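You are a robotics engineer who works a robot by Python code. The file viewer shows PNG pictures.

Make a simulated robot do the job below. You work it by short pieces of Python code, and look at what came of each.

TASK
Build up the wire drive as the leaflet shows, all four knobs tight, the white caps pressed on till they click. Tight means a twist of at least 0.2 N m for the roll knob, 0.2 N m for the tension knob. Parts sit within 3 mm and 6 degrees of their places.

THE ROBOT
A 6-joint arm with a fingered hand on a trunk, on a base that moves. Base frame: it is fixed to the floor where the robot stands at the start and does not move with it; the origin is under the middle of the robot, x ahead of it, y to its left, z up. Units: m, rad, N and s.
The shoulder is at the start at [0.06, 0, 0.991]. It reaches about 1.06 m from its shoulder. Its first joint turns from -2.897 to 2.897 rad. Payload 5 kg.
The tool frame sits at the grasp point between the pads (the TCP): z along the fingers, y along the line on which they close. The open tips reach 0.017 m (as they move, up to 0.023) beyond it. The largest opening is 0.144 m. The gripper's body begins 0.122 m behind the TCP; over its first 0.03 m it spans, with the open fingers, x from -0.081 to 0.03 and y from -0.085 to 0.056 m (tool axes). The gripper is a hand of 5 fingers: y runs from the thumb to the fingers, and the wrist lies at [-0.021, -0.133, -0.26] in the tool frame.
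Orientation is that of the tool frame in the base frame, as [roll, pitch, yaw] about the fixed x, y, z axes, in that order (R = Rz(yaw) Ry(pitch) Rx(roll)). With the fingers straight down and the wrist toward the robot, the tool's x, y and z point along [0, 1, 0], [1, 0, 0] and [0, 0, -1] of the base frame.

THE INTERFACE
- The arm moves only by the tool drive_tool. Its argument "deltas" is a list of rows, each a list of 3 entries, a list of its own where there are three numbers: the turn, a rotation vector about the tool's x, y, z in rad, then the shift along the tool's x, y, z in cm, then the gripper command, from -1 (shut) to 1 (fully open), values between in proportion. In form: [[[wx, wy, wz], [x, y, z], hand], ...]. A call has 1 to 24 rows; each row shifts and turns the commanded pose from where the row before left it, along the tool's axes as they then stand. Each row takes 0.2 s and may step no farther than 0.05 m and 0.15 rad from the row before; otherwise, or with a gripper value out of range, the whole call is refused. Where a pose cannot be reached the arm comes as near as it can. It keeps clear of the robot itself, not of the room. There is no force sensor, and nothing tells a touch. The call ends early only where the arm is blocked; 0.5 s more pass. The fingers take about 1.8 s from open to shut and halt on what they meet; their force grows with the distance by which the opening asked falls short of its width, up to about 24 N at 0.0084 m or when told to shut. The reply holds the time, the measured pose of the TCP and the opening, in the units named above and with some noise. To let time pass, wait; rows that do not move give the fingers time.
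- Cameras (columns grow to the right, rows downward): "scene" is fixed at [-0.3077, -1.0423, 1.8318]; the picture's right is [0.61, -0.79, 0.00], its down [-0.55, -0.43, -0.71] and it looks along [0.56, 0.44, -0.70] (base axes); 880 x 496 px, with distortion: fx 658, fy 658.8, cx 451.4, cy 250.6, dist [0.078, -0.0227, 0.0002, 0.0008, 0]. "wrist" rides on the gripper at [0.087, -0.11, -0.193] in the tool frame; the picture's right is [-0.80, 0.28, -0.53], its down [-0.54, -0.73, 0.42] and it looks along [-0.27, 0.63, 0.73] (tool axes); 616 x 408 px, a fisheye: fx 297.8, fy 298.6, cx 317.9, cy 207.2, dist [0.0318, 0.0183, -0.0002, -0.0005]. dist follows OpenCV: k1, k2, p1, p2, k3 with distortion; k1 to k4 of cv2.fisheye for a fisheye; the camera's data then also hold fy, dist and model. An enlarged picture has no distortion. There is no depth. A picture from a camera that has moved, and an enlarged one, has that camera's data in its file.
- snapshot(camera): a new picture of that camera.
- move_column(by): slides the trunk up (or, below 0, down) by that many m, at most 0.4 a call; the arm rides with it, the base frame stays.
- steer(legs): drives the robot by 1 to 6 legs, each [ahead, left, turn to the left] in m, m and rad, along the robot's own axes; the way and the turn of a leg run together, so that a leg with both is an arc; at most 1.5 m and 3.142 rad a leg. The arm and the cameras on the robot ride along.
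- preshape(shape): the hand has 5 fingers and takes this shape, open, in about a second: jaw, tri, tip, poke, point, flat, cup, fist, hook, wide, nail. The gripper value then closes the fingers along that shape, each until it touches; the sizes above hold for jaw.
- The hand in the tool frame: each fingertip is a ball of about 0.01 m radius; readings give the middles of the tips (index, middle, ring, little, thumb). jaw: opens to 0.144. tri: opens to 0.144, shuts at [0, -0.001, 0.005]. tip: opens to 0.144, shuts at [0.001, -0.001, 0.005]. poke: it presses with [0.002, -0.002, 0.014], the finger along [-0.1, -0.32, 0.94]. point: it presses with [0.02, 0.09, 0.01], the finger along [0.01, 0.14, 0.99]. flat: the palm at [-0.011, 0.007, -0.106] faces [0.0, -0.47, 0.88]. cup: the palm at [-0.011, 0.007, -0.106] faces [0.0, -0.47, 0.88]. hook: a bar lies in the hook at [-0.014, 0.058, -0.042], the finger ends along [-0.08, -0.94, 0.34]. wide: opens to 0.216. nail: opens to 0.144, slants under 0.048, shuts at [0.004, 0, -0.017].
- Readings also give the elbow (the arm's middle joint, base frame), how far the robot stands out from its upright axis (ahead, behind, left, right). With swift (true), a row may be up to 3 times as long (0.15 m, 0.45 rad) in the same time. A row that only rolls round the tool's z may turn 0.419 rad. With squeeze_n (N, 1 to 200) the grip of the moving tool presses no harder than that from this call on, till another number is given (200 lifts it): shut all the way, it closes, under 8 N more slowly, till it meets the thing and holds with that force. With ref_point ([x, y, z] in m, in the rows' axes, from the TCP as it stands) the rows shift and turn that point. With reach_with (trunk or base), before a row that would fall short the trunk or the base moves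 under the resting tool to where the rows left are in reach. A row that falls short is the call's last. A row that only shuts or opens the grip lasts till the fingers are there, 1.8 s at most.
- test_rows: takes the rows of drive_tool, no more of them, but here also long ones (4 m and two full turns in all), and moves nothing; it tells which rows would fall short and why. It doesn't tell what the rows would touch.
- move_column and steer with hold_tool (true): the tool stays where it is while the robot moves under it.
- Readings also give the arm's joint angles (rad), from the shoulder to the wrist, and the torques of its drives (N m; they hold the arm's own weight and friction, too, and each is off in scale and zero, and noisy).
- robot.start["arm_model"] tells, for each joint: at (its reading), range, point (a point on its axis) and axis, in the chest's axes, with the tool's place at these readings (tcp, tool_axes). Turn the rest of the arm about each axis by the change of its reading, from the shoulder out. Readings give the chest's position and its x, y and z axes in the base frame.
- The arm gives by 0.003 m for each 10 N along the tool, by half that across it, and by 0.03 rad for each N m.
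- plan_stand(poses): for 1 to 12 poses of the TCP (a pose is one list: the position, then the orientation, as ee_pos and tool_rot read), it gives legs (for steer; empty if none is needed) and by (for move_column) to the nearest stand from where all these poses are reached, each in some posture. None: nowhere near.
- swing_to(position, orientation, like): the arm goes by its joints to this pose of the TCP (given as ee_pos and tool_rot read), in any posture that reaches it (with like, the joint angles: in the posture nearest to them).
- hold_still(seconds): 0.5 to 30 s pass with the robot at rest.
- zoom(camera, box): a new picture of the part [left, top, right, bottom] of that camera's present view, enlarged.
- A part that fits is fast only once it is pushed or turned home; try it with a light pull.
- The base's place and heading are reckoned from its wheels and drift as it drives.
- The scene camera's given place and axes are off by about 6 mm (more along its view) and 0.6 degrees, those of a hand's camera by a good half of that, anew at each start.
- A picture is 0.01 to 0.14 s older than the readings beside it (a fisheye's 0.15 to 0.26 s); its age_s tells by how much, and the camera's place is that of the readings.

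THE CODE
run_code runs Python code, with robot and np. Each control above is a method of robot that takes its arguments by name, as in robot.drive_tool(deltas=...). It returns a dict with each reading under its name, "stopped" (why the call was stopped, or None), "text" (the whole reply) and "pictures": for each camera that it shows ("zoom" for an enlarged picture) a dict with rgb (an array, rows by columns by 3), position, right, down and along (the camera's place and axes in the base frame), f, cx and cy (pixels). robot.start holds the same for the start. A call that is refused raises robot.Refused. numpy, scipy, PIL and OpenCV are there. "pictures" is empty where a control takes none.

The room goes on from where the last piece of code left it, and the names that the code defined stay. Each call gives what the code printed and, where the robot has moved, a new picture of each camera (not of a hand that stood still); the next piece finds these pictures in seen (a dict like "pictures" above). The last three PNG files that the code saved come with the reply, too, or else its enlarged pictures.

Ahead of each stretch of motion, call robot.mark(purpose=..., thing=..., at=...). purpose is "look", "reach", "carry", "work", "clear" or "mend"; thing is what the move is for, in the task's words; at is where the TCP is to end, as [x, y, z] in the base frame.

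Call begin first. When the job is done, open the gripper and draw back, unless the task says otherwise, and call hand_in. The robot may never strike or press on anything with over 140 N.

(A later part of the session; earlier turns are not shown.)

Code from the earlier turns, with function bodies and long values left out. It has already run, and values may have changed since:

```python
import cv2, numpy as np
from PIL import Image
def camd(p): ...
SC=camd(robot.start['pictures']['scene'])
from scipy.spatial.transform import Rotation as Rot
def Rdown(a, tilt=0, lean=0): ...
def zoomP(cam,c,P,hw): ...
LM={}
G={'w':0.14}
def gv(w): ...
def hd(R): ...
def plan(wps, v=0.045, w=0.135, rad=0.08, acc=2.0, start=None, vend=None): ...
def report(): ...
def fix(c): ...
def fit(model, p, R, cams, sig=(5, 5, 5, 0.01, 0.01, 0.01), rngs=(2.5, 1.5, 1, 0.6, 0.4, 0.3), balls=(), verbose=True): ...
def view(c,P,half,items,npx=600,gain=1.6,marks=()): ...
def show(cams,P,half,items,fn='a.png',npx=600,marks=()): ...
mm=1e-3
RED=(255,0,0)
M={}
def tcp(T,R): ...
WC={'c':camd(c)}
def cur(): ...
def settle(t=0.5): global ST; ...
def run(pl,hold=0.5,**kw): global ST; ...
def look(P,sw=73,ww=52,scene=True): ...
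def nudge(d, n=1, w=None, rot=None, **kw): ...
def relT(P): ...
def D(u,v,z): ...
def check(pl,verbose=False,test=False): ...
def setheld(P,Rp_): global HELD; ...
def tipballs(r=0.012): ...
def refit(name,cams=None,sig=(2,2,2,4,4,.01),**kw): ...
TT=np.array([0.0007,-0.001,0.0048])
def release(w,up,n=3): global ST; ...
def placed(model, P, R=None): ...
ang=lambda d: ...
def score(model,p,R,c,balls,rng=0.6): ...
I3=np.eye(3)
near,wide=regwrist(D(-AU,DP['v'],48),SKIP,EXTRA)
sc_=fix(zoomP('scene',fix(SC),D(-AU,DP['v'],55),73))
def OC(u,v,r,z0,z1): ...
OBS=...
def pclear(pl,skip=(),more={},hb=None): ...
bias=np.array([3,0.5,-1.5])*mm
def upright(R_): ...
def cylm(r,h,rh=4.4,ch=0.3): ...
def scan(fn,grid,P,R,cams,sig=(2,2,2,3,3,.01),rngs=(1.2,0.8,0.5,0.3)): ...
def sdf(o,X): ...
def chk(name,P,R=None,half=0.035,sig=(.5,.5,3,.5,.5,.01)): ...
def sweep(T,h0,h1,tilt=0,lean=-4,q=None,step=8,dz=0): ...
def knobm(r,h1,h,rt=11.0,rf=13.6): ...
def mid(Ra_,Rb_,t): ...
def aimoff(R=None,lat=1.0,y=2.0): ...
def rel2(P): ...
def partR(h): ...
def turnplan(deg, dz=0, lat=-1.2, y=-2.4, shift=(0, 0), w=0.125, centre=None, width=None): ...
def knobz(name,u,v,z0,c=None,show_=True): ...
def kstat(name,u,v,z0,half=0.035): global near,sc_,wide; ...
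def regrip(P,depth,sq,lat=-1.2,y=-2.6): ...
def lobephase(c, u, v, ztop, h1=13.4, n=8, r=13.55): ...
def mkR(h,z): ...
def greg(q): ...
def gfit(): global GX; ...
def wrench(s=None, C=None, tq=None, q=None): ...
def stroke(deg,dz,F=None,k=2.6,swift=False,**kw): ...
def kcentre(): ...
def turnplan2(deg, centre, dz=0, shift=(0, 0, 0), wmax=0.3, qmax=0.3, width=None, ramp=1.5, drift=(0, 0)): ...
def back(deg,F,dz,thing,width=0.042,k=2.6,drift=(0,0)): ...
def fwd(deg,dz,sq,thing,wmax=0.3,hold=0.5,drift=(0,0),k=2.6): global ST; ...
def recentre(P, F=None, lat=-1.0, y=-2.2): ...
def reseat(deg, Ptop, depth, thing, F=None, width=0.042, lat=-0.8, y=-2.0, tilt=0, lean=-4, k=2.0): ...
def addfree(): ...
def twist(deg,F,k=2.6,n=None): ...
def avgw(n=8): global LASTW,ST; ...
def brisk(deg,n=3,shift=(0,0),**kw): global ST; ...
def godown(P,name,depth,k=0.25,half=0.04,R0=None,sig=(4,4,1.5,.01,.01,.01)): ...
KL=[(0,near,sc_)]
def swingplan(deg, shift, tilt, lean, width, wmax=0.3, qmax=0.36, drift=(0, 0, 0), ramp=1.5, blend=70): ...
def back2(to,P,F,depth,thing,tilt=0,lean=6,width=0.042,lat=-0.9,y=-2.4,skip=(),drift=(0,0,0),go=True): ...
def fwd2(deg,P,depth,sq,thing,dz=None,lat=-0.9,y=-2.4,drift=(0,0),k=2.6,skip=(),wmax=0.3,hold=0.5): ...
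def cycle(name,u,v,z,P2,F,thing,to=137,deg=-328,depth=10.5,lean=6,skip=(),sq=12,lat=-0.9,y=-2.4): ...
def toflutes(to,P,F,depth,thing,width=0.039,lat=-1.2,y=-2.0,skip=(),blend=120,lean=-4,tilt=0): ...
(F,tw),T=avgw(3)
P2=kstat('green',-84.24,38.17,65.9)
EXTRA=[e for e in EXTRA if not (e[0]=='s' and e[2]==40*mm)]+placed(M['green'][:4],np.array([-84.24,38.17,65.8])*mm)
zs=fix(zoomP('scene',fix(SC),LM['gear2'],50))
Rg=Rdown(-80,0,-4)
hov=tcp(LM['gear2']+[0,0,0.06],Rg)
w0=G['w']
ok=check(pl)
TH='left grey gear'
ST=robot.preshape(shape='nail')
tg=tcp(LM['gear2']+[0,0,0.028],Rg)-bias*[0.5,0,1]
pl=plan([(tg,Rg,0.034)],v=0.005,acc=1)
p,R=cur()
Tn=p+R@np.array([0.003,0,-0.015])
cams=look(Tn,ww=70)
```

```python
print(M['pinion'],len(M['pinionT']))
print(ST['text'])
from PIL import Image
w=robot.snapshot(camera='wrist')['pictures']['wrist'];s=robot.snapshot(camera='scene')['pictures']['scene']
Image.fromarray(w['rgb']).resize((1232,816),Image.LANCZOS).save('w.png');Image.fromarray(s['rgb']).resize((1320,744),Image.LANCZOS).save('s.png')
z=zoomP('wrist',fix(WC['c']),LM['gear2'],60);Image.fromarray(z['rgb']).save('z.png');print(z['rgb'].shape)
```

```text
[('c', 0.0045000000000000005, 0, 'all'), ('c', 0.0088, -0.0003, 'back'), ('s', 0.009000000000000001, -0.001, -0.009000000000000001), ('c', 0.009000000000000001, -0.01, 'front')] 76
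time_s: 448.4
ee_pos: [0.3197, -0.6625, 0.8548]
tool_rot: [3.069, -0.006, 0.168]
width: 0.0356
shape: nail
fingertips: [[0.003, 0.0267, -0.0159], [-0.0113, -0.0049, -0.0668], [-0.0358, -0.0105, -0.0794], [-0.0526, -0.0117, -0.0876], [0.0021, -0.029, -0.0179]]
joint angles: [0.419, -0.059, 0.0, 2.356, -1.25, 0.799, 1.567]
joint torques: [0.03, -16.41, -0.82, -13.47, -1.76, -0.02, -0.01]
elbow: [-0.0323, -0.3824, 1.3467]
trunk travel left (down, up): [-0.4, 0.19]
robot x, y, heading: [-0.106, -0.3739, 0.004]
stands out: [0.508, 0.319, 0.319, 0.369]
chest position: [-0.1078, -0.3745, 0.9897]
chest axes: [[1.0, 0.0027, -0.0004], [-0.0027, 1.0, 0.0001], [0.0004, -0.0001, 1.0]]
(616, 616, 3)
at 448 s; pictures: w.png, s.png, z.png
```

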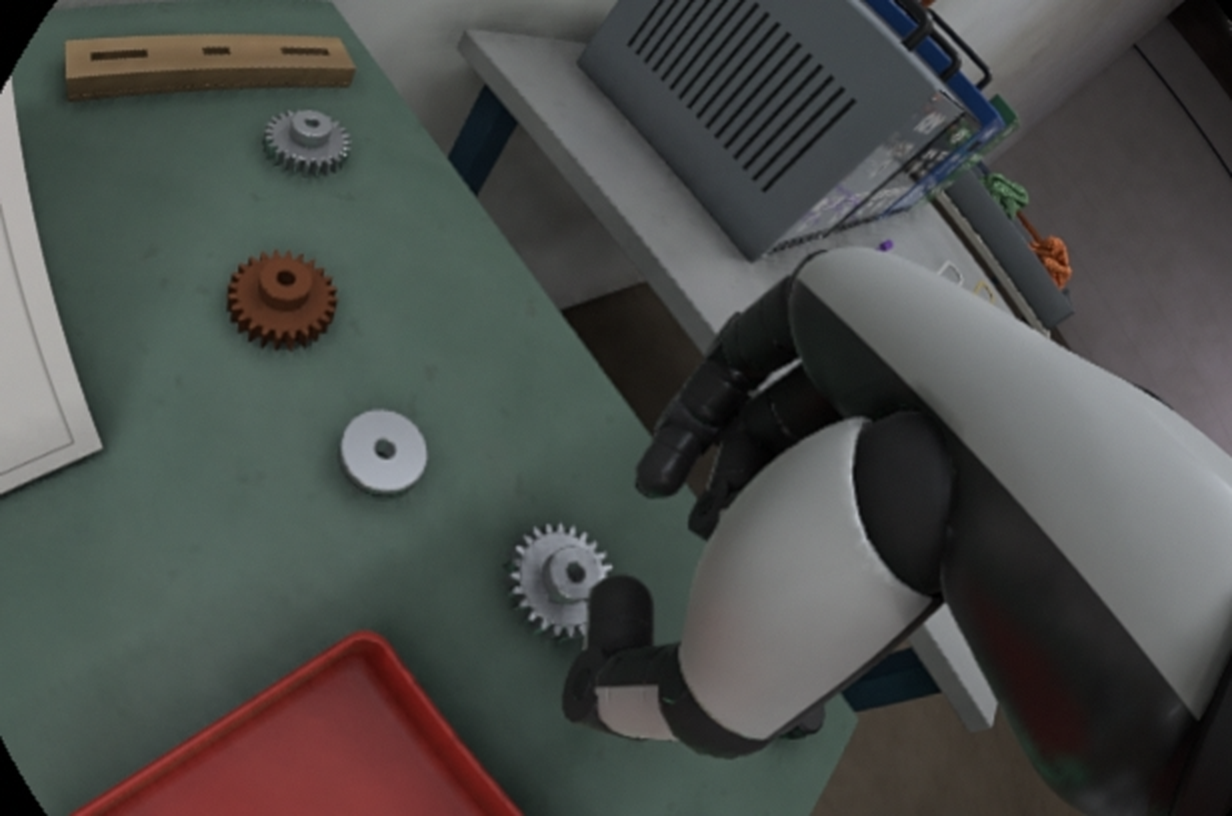

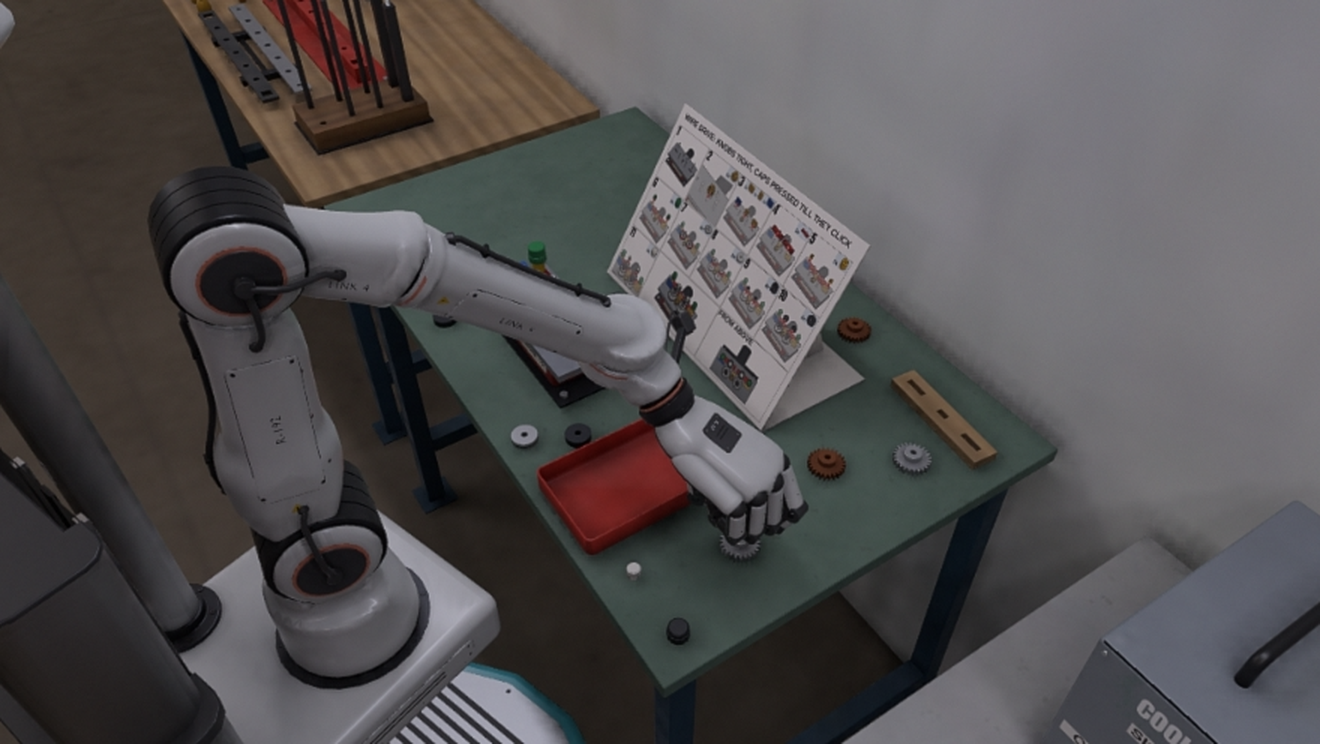

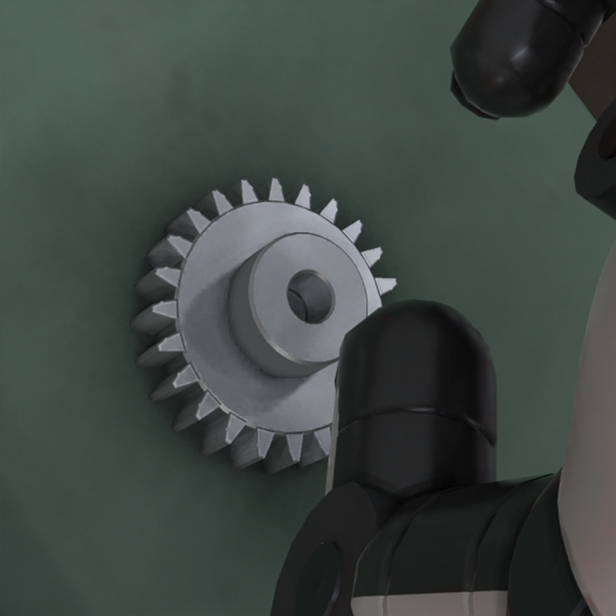

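View /workdir/runs/start0/leaf.png

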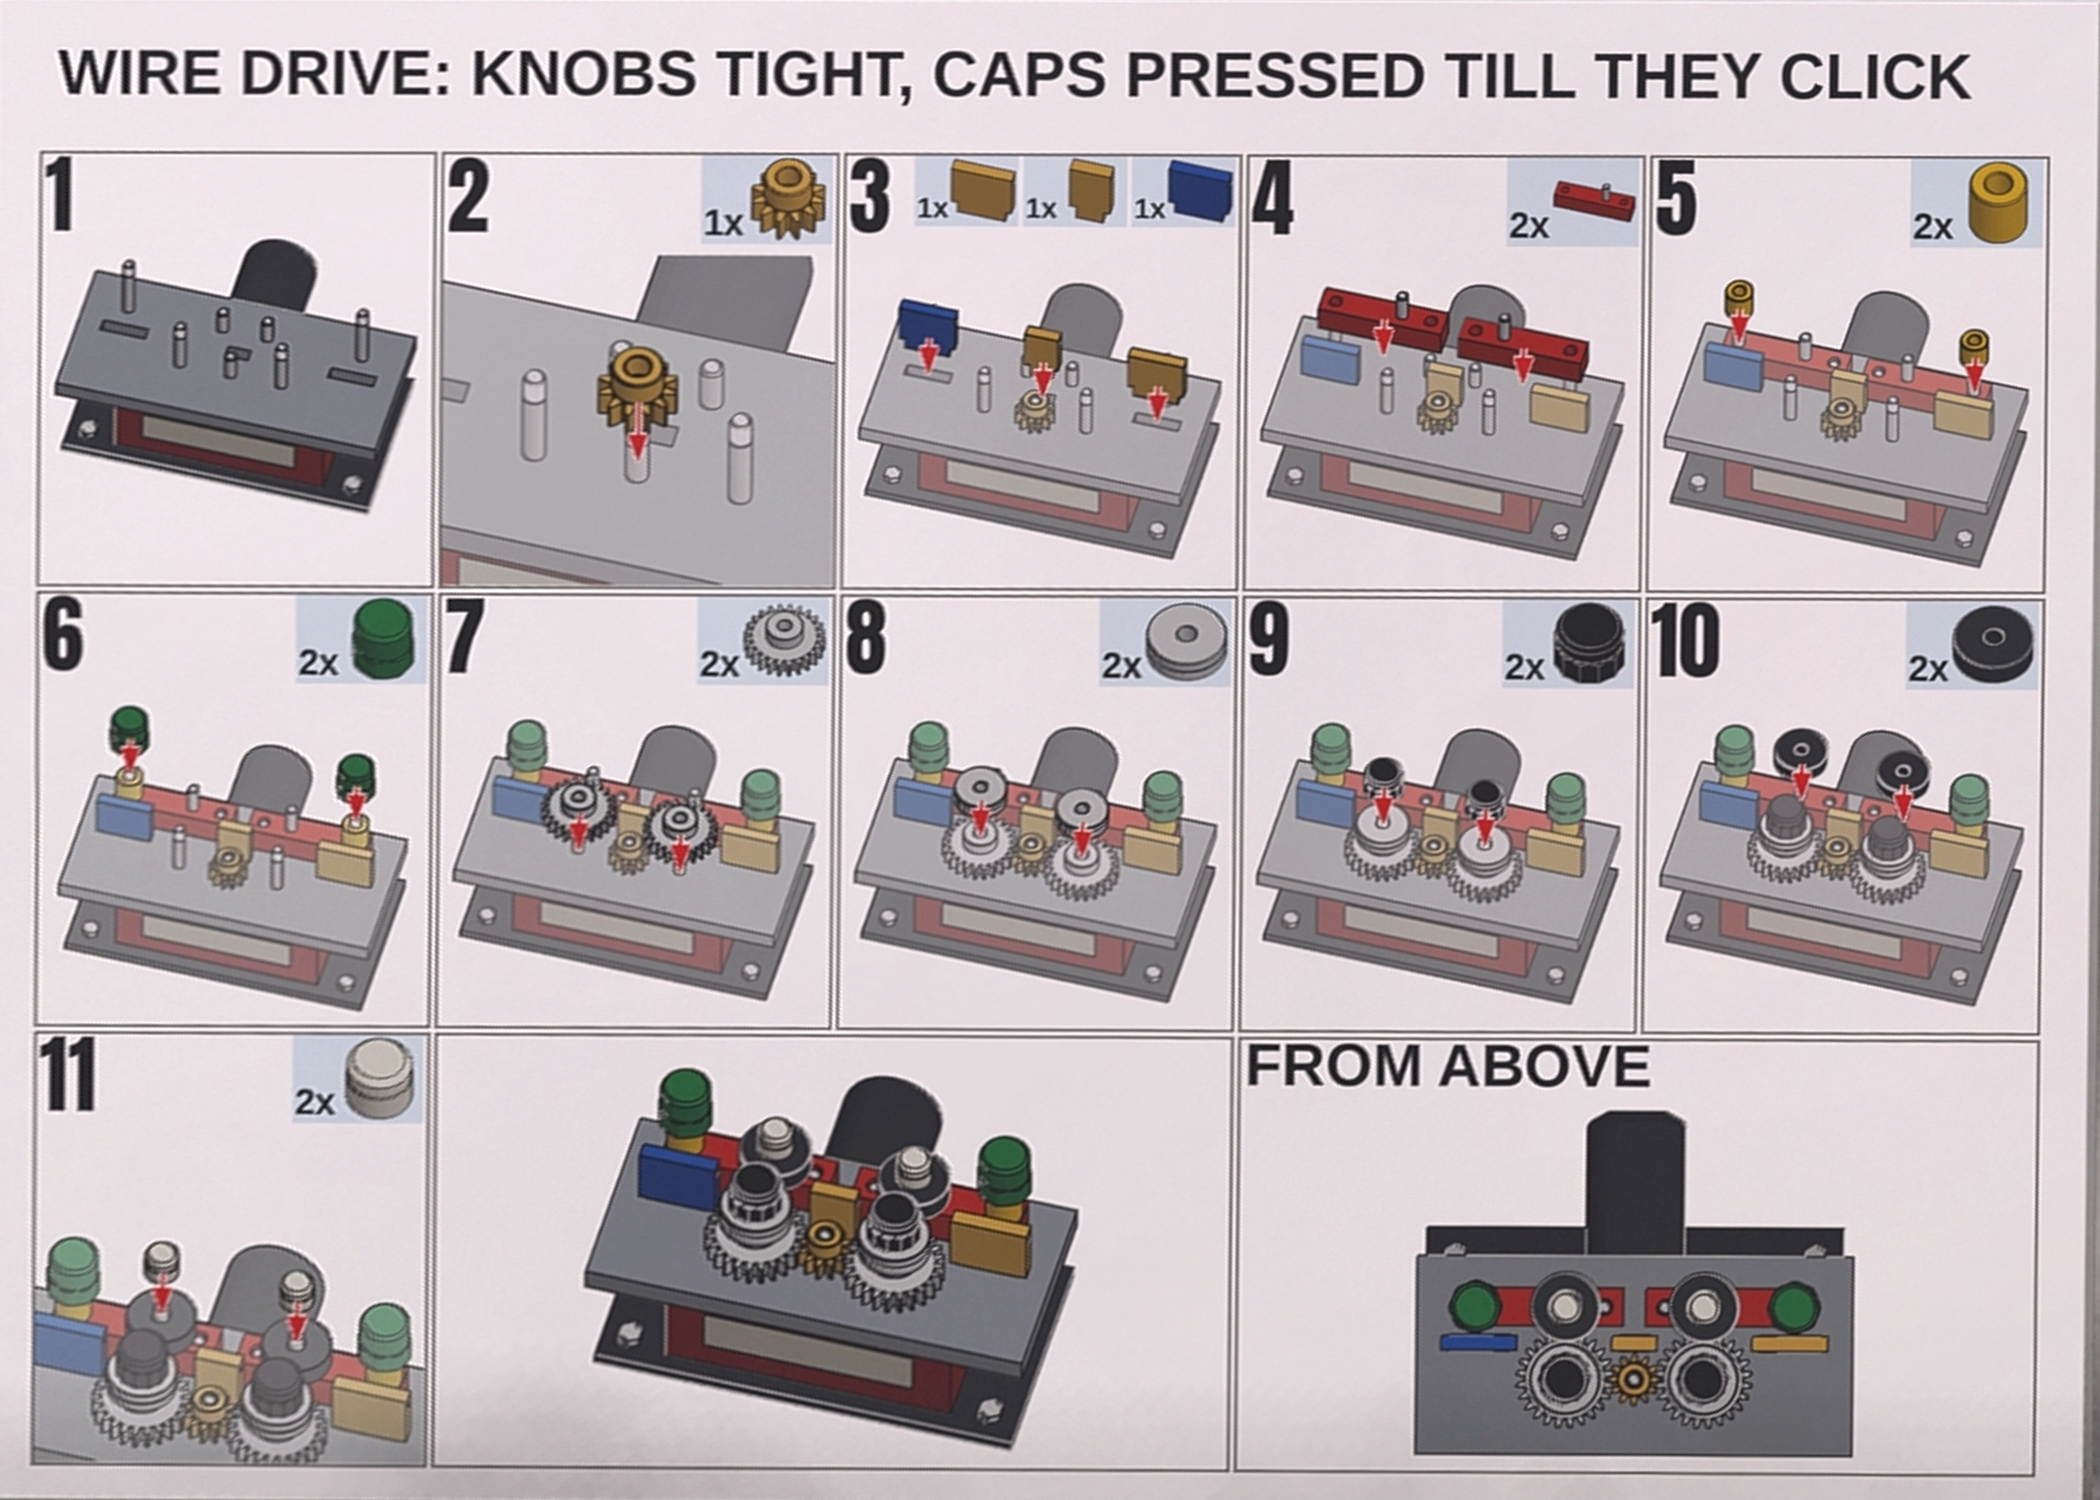

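```python
M['gearH']=[('c',4.5*mm,0,'all'),('c',11.8*mm,-0.3*mm,'back'),('c',11.4*mm,0,'front'),('s',12*mm,-1*mm,-9*mm),('c',12*mm,-10*mm,'front'),('c',21.4*mm,-10*mm,'all')]
def gteeth(n,rt,rr,z0,z1,hw,hr):
    L=[]
    for k in range(n):
        a=2*np.pi*k/n;e=np.array([np.cos(a),np.sin(a),0]);t=np.array([-e[1],e[0],0])
        for s in (-1,1):
            A=(e*rt+s*t*hw)*mm;B=(e*rr+s*t*hr)*mm
            L.append(('l',A+[0,0,z0*mm],B+[0,0,z0*mm]))
    return L
M['gear']=M['gearH']+gteeth(24,26,21.6,-10,-20,0.5,1.5)
p,R=cur()
def nballs(r=0.0115):
    p,R=cur();ft=np.array(ST['fingertips']);o=[]
    for f,d in ((ft[0],[0,0.75,-0.66]),(ft[4],[0,-0.95,-0.3])):
        for s in (0,0.008,0.016,0.024,0.032): o.append((p+R@(f+s*np.array(d)),r*(0.9 if d[1]>0 else 1.0)+s*0.05))
    return o
cw=look(LM['gear2']-[0,0,0.008],ww=52,scene=False)[0]
Pg,Rg_=fit(M['gearH'],LM['gear2'],I3,[cw],sig=(4,4,2,.01,.01,.01),rngs=(4,2.5,1.5,1,0.6,0.4),balls=nballs())
def phase(mdl,P,R,cams,per,balls,n=30):
    sc=[]
    for a in np.arange(n)*per/n:
        Q=R@Rot.from_rotvec([0,0,np.radians(a)]).as_matrix();sc.append(sum(score(mdl,P,Q,c,balls) for c in cams))
    i=int(np.argmax(sc));print('phase',i*per/n,np.round(sc).astype(int));return R@Rot.from_rotvec([0,0,np.radians(i*per/n)]).as_matrix()
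Rg_=phase(M['gear'][6:],Pg,Rg_,[cw],15,nballs(),15)
Pg,Rg_=fit(M['gear'],Pg,Rg_,[cw],sig=(2,2,2,.01,.01,3),rngs=(0.8,0.6,0.4,0.3),balls=nballs())
ft=np.array(ST['fingertips']);T0=p+R@((ft[0]+ft[4])/2)
cs=fix(zoomP('scene',fix(SC),T0-[0,0,0.01],50));cw2=fix(zoomP('wrist',fix(WC['c']),T0,62))
Image.fromarray(np.hstack([view(cw,Pg-[0,0,0.01],0.035,[(M['gear'],Pg,Rg_,RED)],700),view(cs,T0-[0,0,0.005],0.055,[],700,gain=2.6,marks=[p+R@ft[0],p+R@ft[4]]),view(cw2,T0,0.045,[],700,gain=2.6,marks=[p+R@ft[0],p+R@ft[4]])])).save('a.png')
print(Pg,T0)
```

```text
fit [ 0.3218 -0.6591  0.8205] d mm [ 0.3   2.53 -0.61] deg [ 0. -0.  0.] inl [0.52]
phase 6.0 [32 29 23 30 25 41 83 49 24 37 28 35 26 36 41]
fit [ 0.3219 -0.6589  0.8209] d mm [0.09 0.18 0.45] deg [0.   0.   0.21] inl [0.57]
[ 0.3219 -0.6589  0.8209] [ 0.3229 -0.6607  0.8696]
at 448 s; pictures: none, as the robot has not moved
```

View /workdir/runs/start0/a.png

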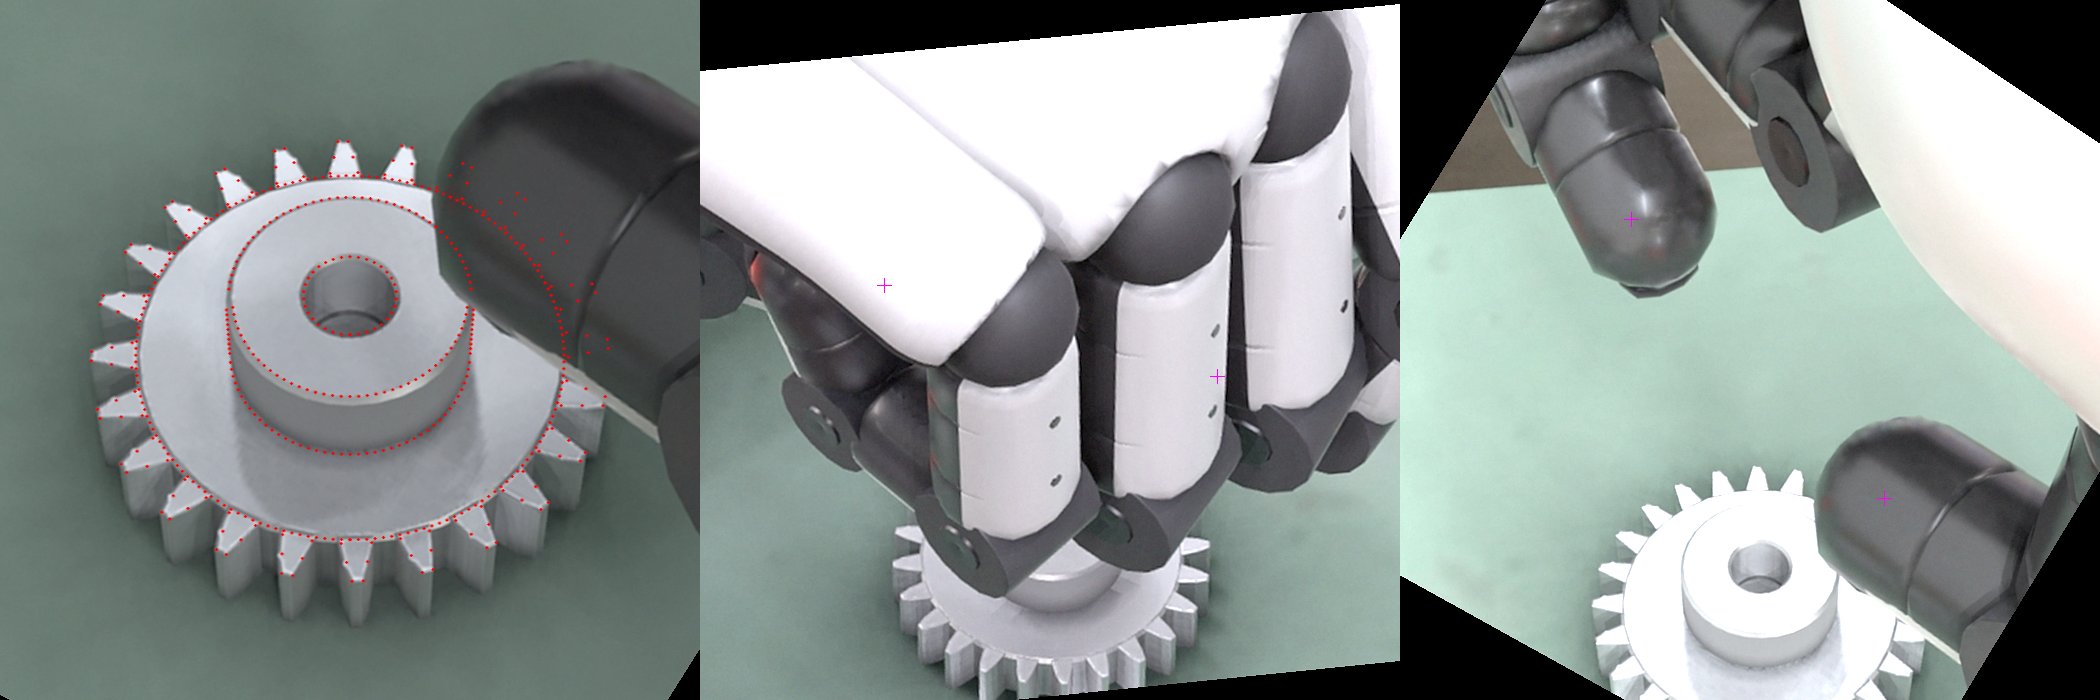

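```python
TT_tip=TT.copy();TT_nail=np.array([0.003,-0.0008,-0.017]);TT=TT_nail.copy()
tipballs_tip=tipballs
def tipballs(r=0.012):
    return nballs(r-0.0005) if ST['shape']=='nail' else tipballs_tip(r)
Rn=Rdown(-80,0,-0.5)
d=relT(Pg);print(d)
tg=tcp(Pg+aimoff(Rn,1.0,1.5)+[0,0,0.0045],Rn)
p,R=cur();pl=plan([(tg+[0,0,0.55*(p[2]-tg[2])],Rn,None),(tg,Rn,None)],v=0.012,rad=0.008,acc=1);check(pl)
robot.mark(purpose='reach',thing=TH,at=list(map(float,tg)))
run(pl)
cw=look(Pg-[0,0,0.008],ww=52,scene=False)[0]
Pg1,Rg1=fit(M['gear'],Pg,Rg_,[cw],sig=(3,3,3,.01,.01,2),rngs=(2,1.2,0.8,0.6,0.4,0.3),balls=tipballs());print('lat,y,z',rel2(Pg1));wrench()
p,R=cur();ft=np.array(ST['fingertips'])
cs=fix(zoomP('scene',fix(SC),Pg1,50))
Image.fromarray(np.hstack([view(cw,Pg1-[0,0,0.005],0.04,[(M['gear'],Pg1,Rg1,RED)],800,gain=2,marks=[p+R@ft[0],p+R@ft[4]]),view(cs,Pg1,0.055,[],800,gain=2,marks=[p+R@ft[0],p+R@ft[4]])])).save('a.png')
```

```text
[ -1.4455   2.     -48.7405]
rows 5 ikerr 0.0000 maxdq 0.05 sv 0.075 q4 2.34..2.36 q [ 0.46  0.04  0.    2.36 -1.24  0.69  1.62] leaf ('tip', np.float64(0.179))
t 450.2 p [ 0.32   -0.6616  0.8085] hd -79.9 zaxis [-0.0033 -0.0069 -1.    ] w 0.0355 idx [ 0.003   0.0274 -0.0162] thumb [ 0.0018 -0.0282 -0.0174] stopped None
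 err mm [-0.4  0.1  0. ] rot [0.0017 0.0049 0.0024] ee-cam [-0.7  0.9 -0.6] tq [0.04, -17.46, -0.57, -12.95, -1.47, 0.13, 0.01]
fit [ 0.3221 -0.6596  0.8217] d mm [ 0.14 -0.65  0.79] deg [ 0.   -0.   -0.12] inl [0.63]
lat,y,z [-0.66 -0.74 -3.72]
F uvz [-0.3 -0.3  0.2] twist 0.01 +- 0.04 res [ 0.1  0.6 -0.6  0.4  0.1 -0.3]
at 450 s; pictures: scene, wrist, a.png
```

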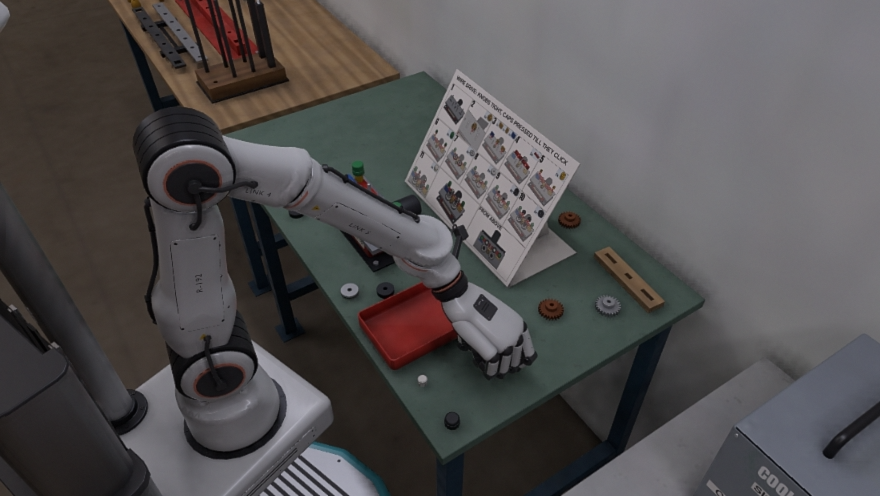

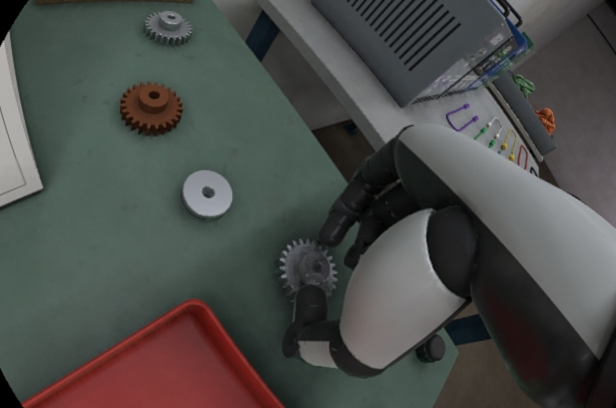

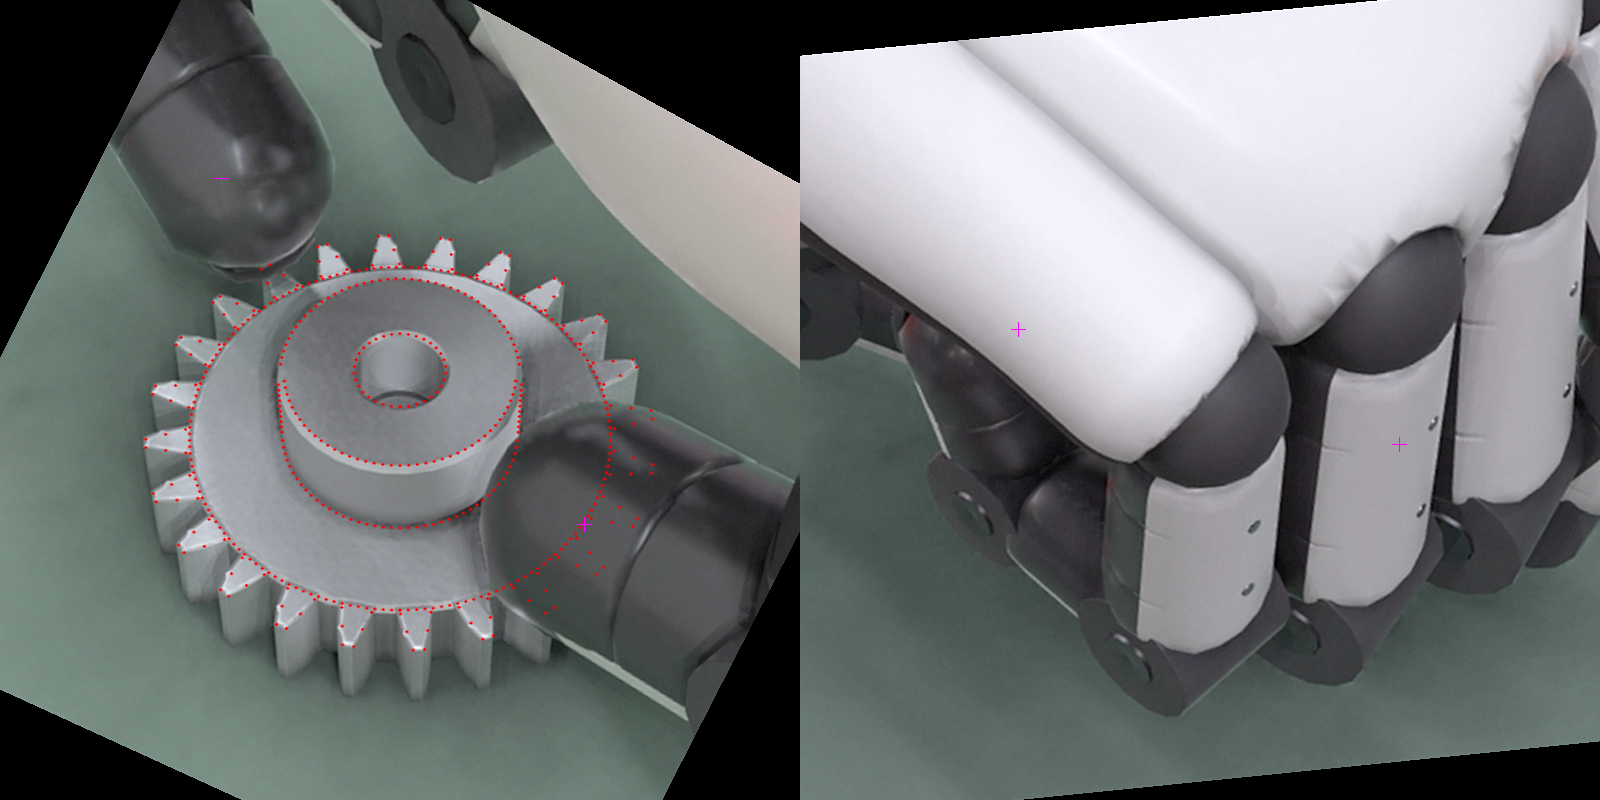

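```python
nudge([0,0,-0.003],1,w=0.029)
cw=look(Pg-[0,0,0.008],ww=52,scene=False)[0]
Pg1,Rg1=fit(M['gear'],Pg1,Rg1,[cw],sig=(3,3,3,.01,.01,2),rngs=(1.2,0.8,0.6,0.4,0.3),balls=tipballs());print('lat,y,z',rel2(Pg1));wrench()
p,R=cur();ft=np.array(ST['fingertips'])
Image.fromarray(view(cw,Pg1-[0,0,0.005],0.04,[(M['gear'],Pg1,Rg1,RED)],800,gain=2,marks=[p+R@ft[0],p+R@ft[4]])).save('a.png')
```

```text
t 451.4 p [ 0.3208 -0.6617  0.8058] hd -79.9 zaxis [-0.0022 -0.0084 -1.    ] w 0.03 idx [ 0.0039  0.0252 -0.0168] thumb [ 0.003  -0.0257 -0.0179] stopped None
 err mm [ 0.8 -0.1  0.3] rot [-0.0015 -0.0012  0.0001] ee-cam [-1.5  1.8  0.4] tq [0.32, -17.75, -0.37, -12.68, -1.4, 0.14, -0.01]
fit [ 0.3229 -0.6604  0.8214] d mm [ 0.82 -0.85 -0.35] deg [ 0.   -0.   -0.08] inl [0.59]
lat,y,z [-0.81  0.02 -1.38]
F uvz [-0.6 -0.4  0.8] twist 0.01 +- 0.04 res [ 0.9 -0.3 -0.7  1.2 -0.4 -0.5]
at 451 s; pictures: scene, wrist, a.png
```

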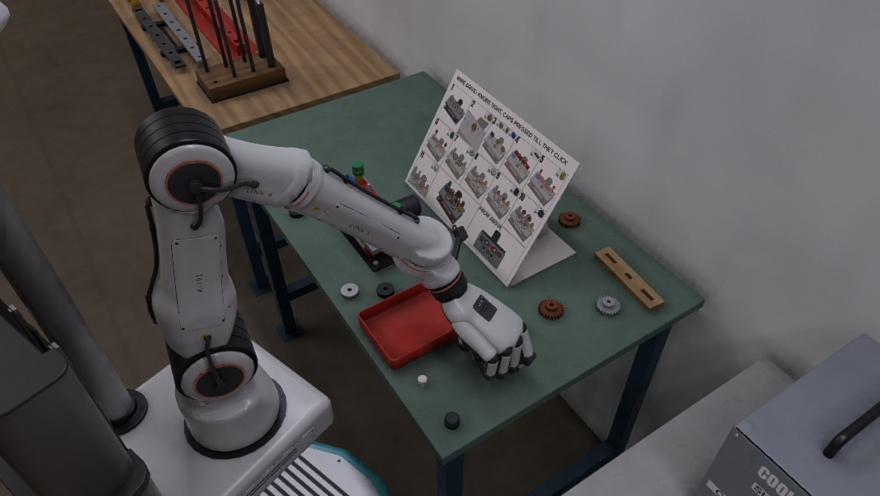

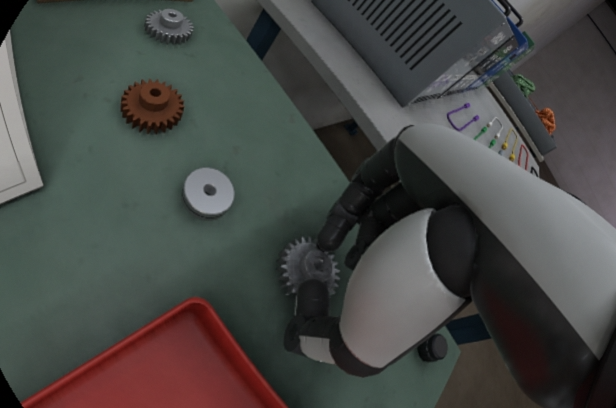

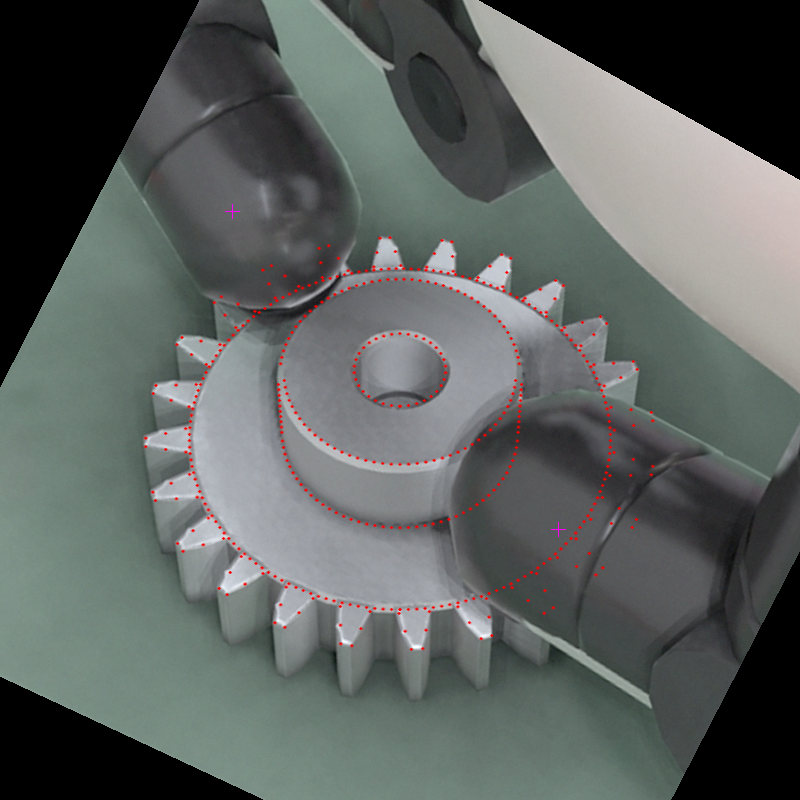

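```python
p,R=cur();d=np.array([0,0,-0.0012])
setheld(Pg1-d,Rg1)
run(dict(rows=[[[0,0,0],(100*R.T@d).tolist(),gv(G['w'])],[[0,0,0],[0,0,0],-1]],P=[p+d],R=[R],w=0),hold=0,squeeze_n=5);wrench()
robot.mark(purpose='carry',thing=TH,at=list(map(float,D(-36.58,0,5))))
nudge([0,0,0.014],2,hold=0);wrench()
P_,R_,cams=refit('gear',sig=(2,2,4,4,4,2),rngs=(4,2.5,1.5,1,0.6,0.4,0.3));print(rel2(P_),P_)
show(cams,P_-[0,0,0.006],0.045,[(M['gear'],P_,R_,RED)],npx=800)
```

```text
t 453.2 p [ 0.32  -0.662  0.805] hd -79.8 zaxis [-0.0025 -0.0078 -1.    ] w 0.019 idx [ 0.0042  0.0186 -0.0159] thumb [ 0.0029 -0.0211 -0.0179] stopped None
 err mm [-0.8 -0.2  0.5] rot [0.0005 0.0004 0.0006] ee-cam [-0.3  0.9  1.1] tq [-0.14, -16.85, -0.28, -12.19, -1.3, 0.16, -0.1]
F uvz [0.4 0.5 1.1] twist -0.05 +- 0.04 res [ 0.3  0.9 -1.2  0.9  0.1 -0.6]
t 454.1 p [ 0.3209 -0.6605  0.8189] hd -79.8 zaxis [-0.0026 -0.0083 -1.    ] w 0.0131 idx [ 0.0038  0.0151 -0.0165] thumb [ 0.0034 -0.0167 -0.0185] stopped None
 err mm [ 0.9  1.5 -0.1] rot [-0.0005  0.0001  0.0005] ee-cam [-2.3 -1.9  0.1] tq [0.16, -16.68, -0.51, -13.3, -1.47, 0.09, -0.05]
F uvz [-0.4  0.1  0.3] twist -0.02 +- 0.04 res [ 0.3  1.3 -1.5  1.   0.2 -0.7]
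fit [ 0.3226 -0.6602  0.8382] d mm [-0.39 -1.05  2.47] deg [3.09 1.11 0.08] inl [0.06]
rel [-1.1802 -1.2115  2.2889] axis [ 0.0198 -0.0539  0.9983]
[-1.38  0.98  2.29] [ 0.3226 -0.6602  0.8382]
at 454 s; pictures: scene, wrist, a.png
```

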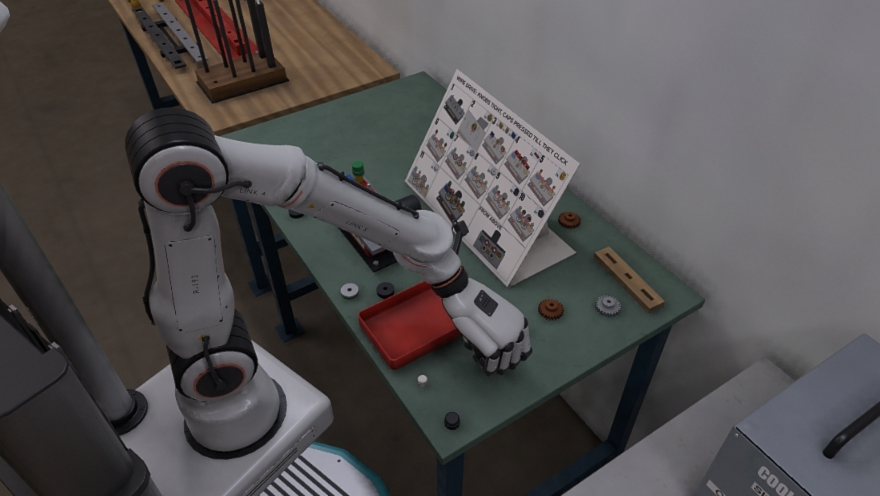

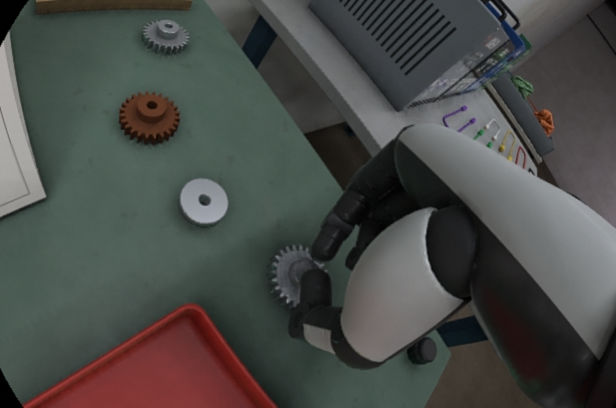

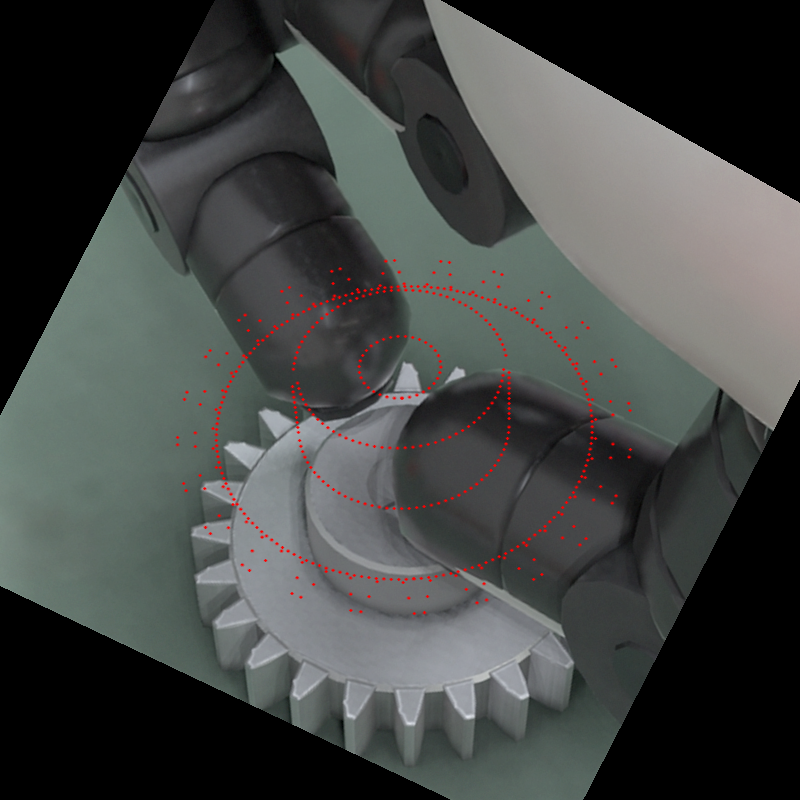

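```python
settle(0.5);report()
cw=look(Pg1-[0,0,0.002],ww=52,scene=False)[0]
Pg2,Rg2=fit(M['gear'],Pg1,Rg1,[cw],sig=(3,3,3,.01,.01,4),rngs=(2.5,1.5,1.2,0.8,0.6,0.4,0.3),balls=tipballs());print('lat,y,z',rel2(Pg2))
p,R=cur();ft=np.array(ST['fingertips'])
cs=fix(zoomP('scene',fix(SC),Pg1,50))
Ps,Rs=fit(M['gear'],Pg1,Rg2,[cs],sig=(3,3,.1,.01,.01,4),rngs=(2.5,1.5,1.2,0.8,0.6,0.4),balls=[(p+[0,0,0.02],0.03)])
Image.fromarray(np.hstack([view(cw,Pg2,0.04,[(M['gear'],Pg2,Rg2,RED)],900,gain=2,marks=[p+R@ft[0],p+R@ft[4]]),view(cs,Pg2,0.055,[(M['gear'],Ps,Rs,RED)],900,gain=2,marks=[p+R@ft[0],p+R@ft[4]])])).save('a.png')
```

```text
t 454.9 p [ 0.3213 -0.6605  0.8184] hd -79.8 zaxis [-0.003  -0.0082 -1.    ] w 0.0002 idx [ 0.0056  0.0076 -0.0155] thumb [ 0.0032 -0.0111 -0.0165] stopped None
fit [ 0.3216 -0.6613  0.822 ] d mm [-1.24 -0.91  0.62] deg [0.   0.   3.44] inl [0.1]
lat,y,z [ -2.89   1.85 -13.4 ]
fit [ 0.3222 -0.662   0.8214] d mm [-0.69 -1.61 -0.  ] deg [ 0.    0.   -1.59] inl [0.04]
at 455 s; pictures: scene, wrist, a.png
```

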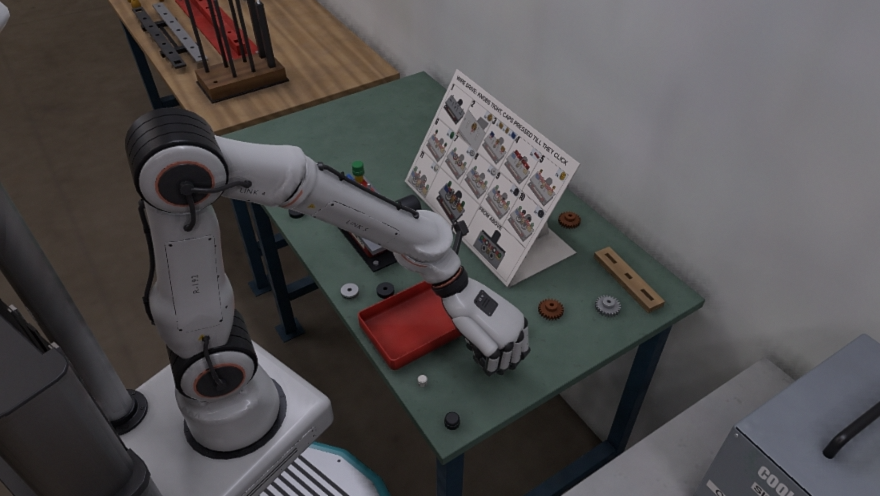

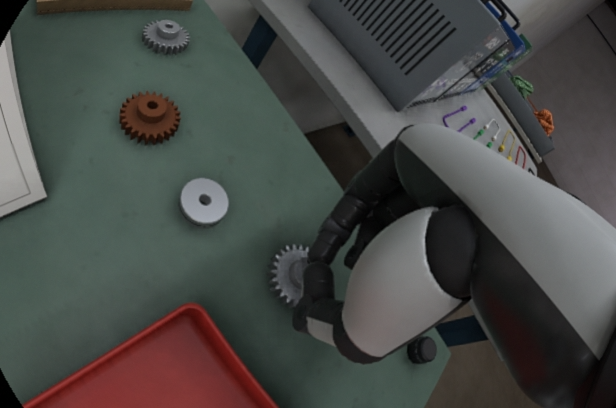

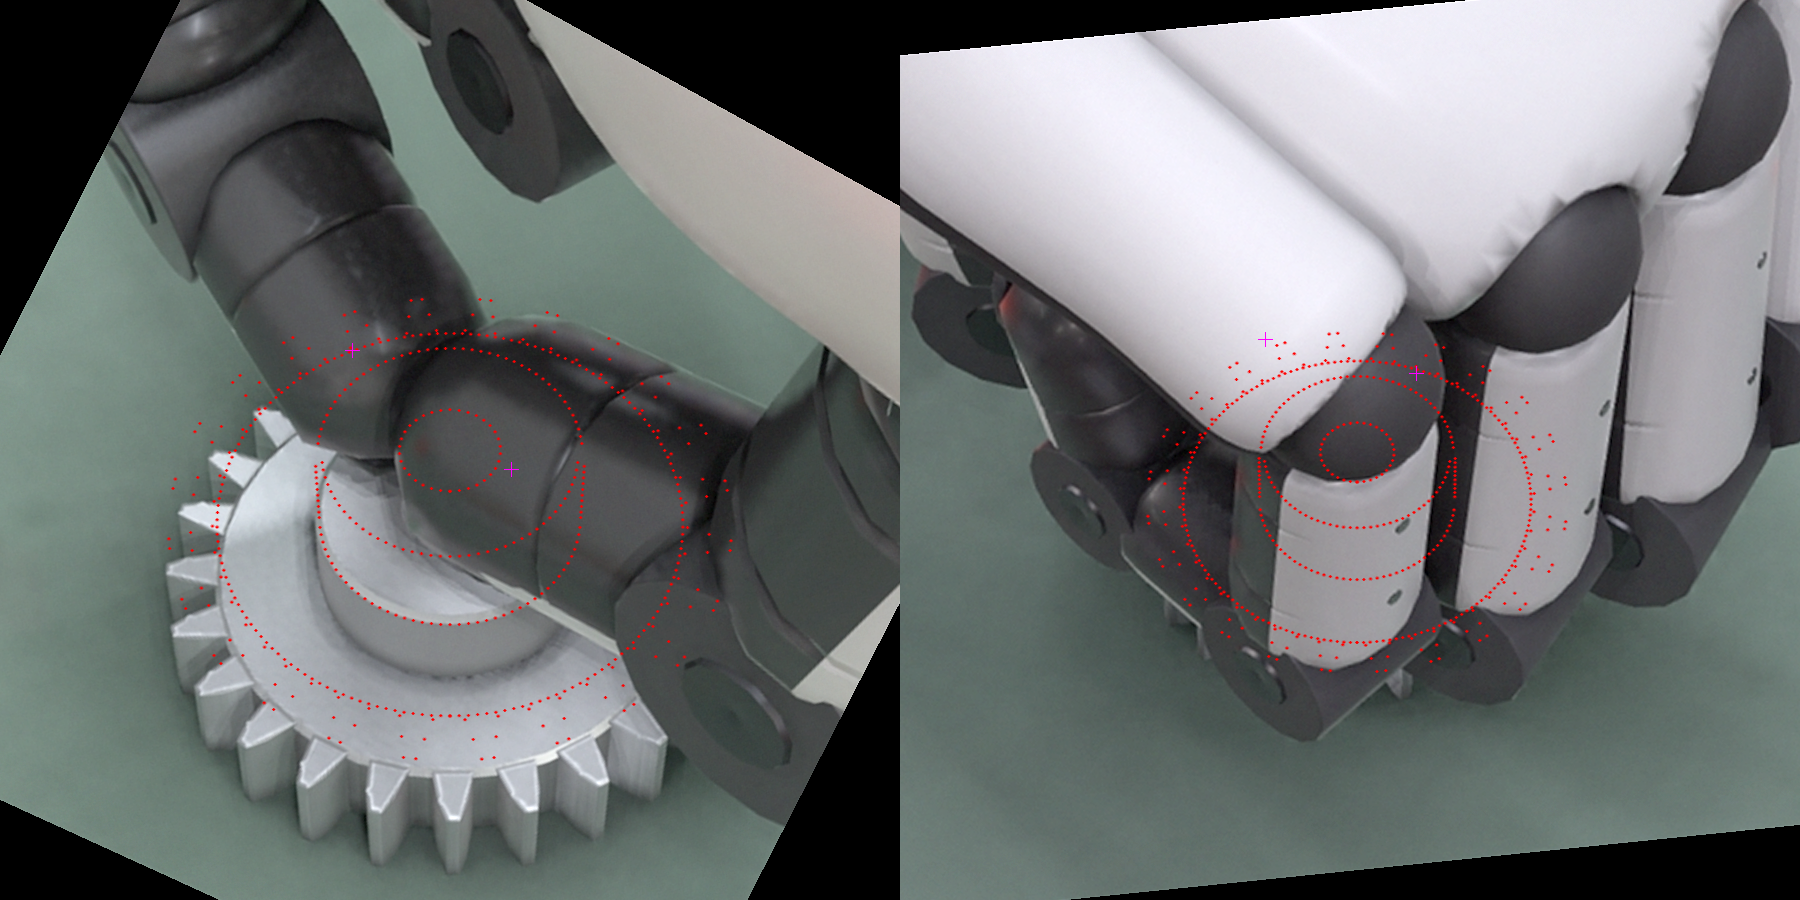

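```python
best=[]
mdl=[it for it in M['gearH'][1:]]
for dx in np.arange(-12,12.1,1.5):
    for dy in np.arange(-12,12.1,1.5):
        P=np.array([Pg1[0]+dx*mm,Pg1[1]+dy*mm,0.8212]);best.append((score(mdl,P,I3,cw,tipballs()),dx,dy))
best.sort(reverse=True);print(best[:4])
P=np.array([Pg1[0]+best[0][1]*mm,Pg1[1]+best[0][2]*mm,0.8212])
Pg2,Rg2=fit(M['gearH'],P,I3,[cw],sig=(3,3,.3,.01,.01,.01),rngs=(1.5,1.2,0.8,0.6,0.4,0.3),balls=tipballs())
Rg2=phase(M['gear'][6:],Pg2,Rg2,[cw],15,tipballs(),15)
Pg2,Rg2=fit(M['gear'],Pg2,Rg2,[cw],sig=(2,2,1,.01,.01,3),rngs=(0.8,0.6,0.4,0.3),balls=tipballs());print(rel2(Pg2),hd(Rg2)-hd(Rg1))
Image.fromarray(view(cw,Pg2,0.04,[(M['gear'],Pg2,Rg2,RED)],900,gain=2,marks=[p+R@ft[0],p+R@ft[4]])).save('b.png')
```

```text
[(80.4622505929411, np.float64(1.5), np.float64(4.5)), (70.51200274192468, np.float64(1.5), np.float64(3.0)), (64.52408248374587, np.float64(3.0), np.float64(3.0)), (55.25405931993719, np.float64(6.0), np.float64(12.0))]
fit [ 0.324  -0.6566  0.8212] d mm [-0.36 -0.62 -0.02] deg [ 0.  0. -0.] inl [0.32]
phase 3.0 [23 19 39 46 25 21 24 21 23 19 29 26 25 18 19]
fit [ 0.324  -0.6566  0.8211] d mm [-0.02 -0.07 -0.1 ] deg [ 0.    0.   -0.17] inl [0.33]
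[  0.28  -2.37 -14.32] -3.182641368364628
at 455 s; pictures: b.png
```

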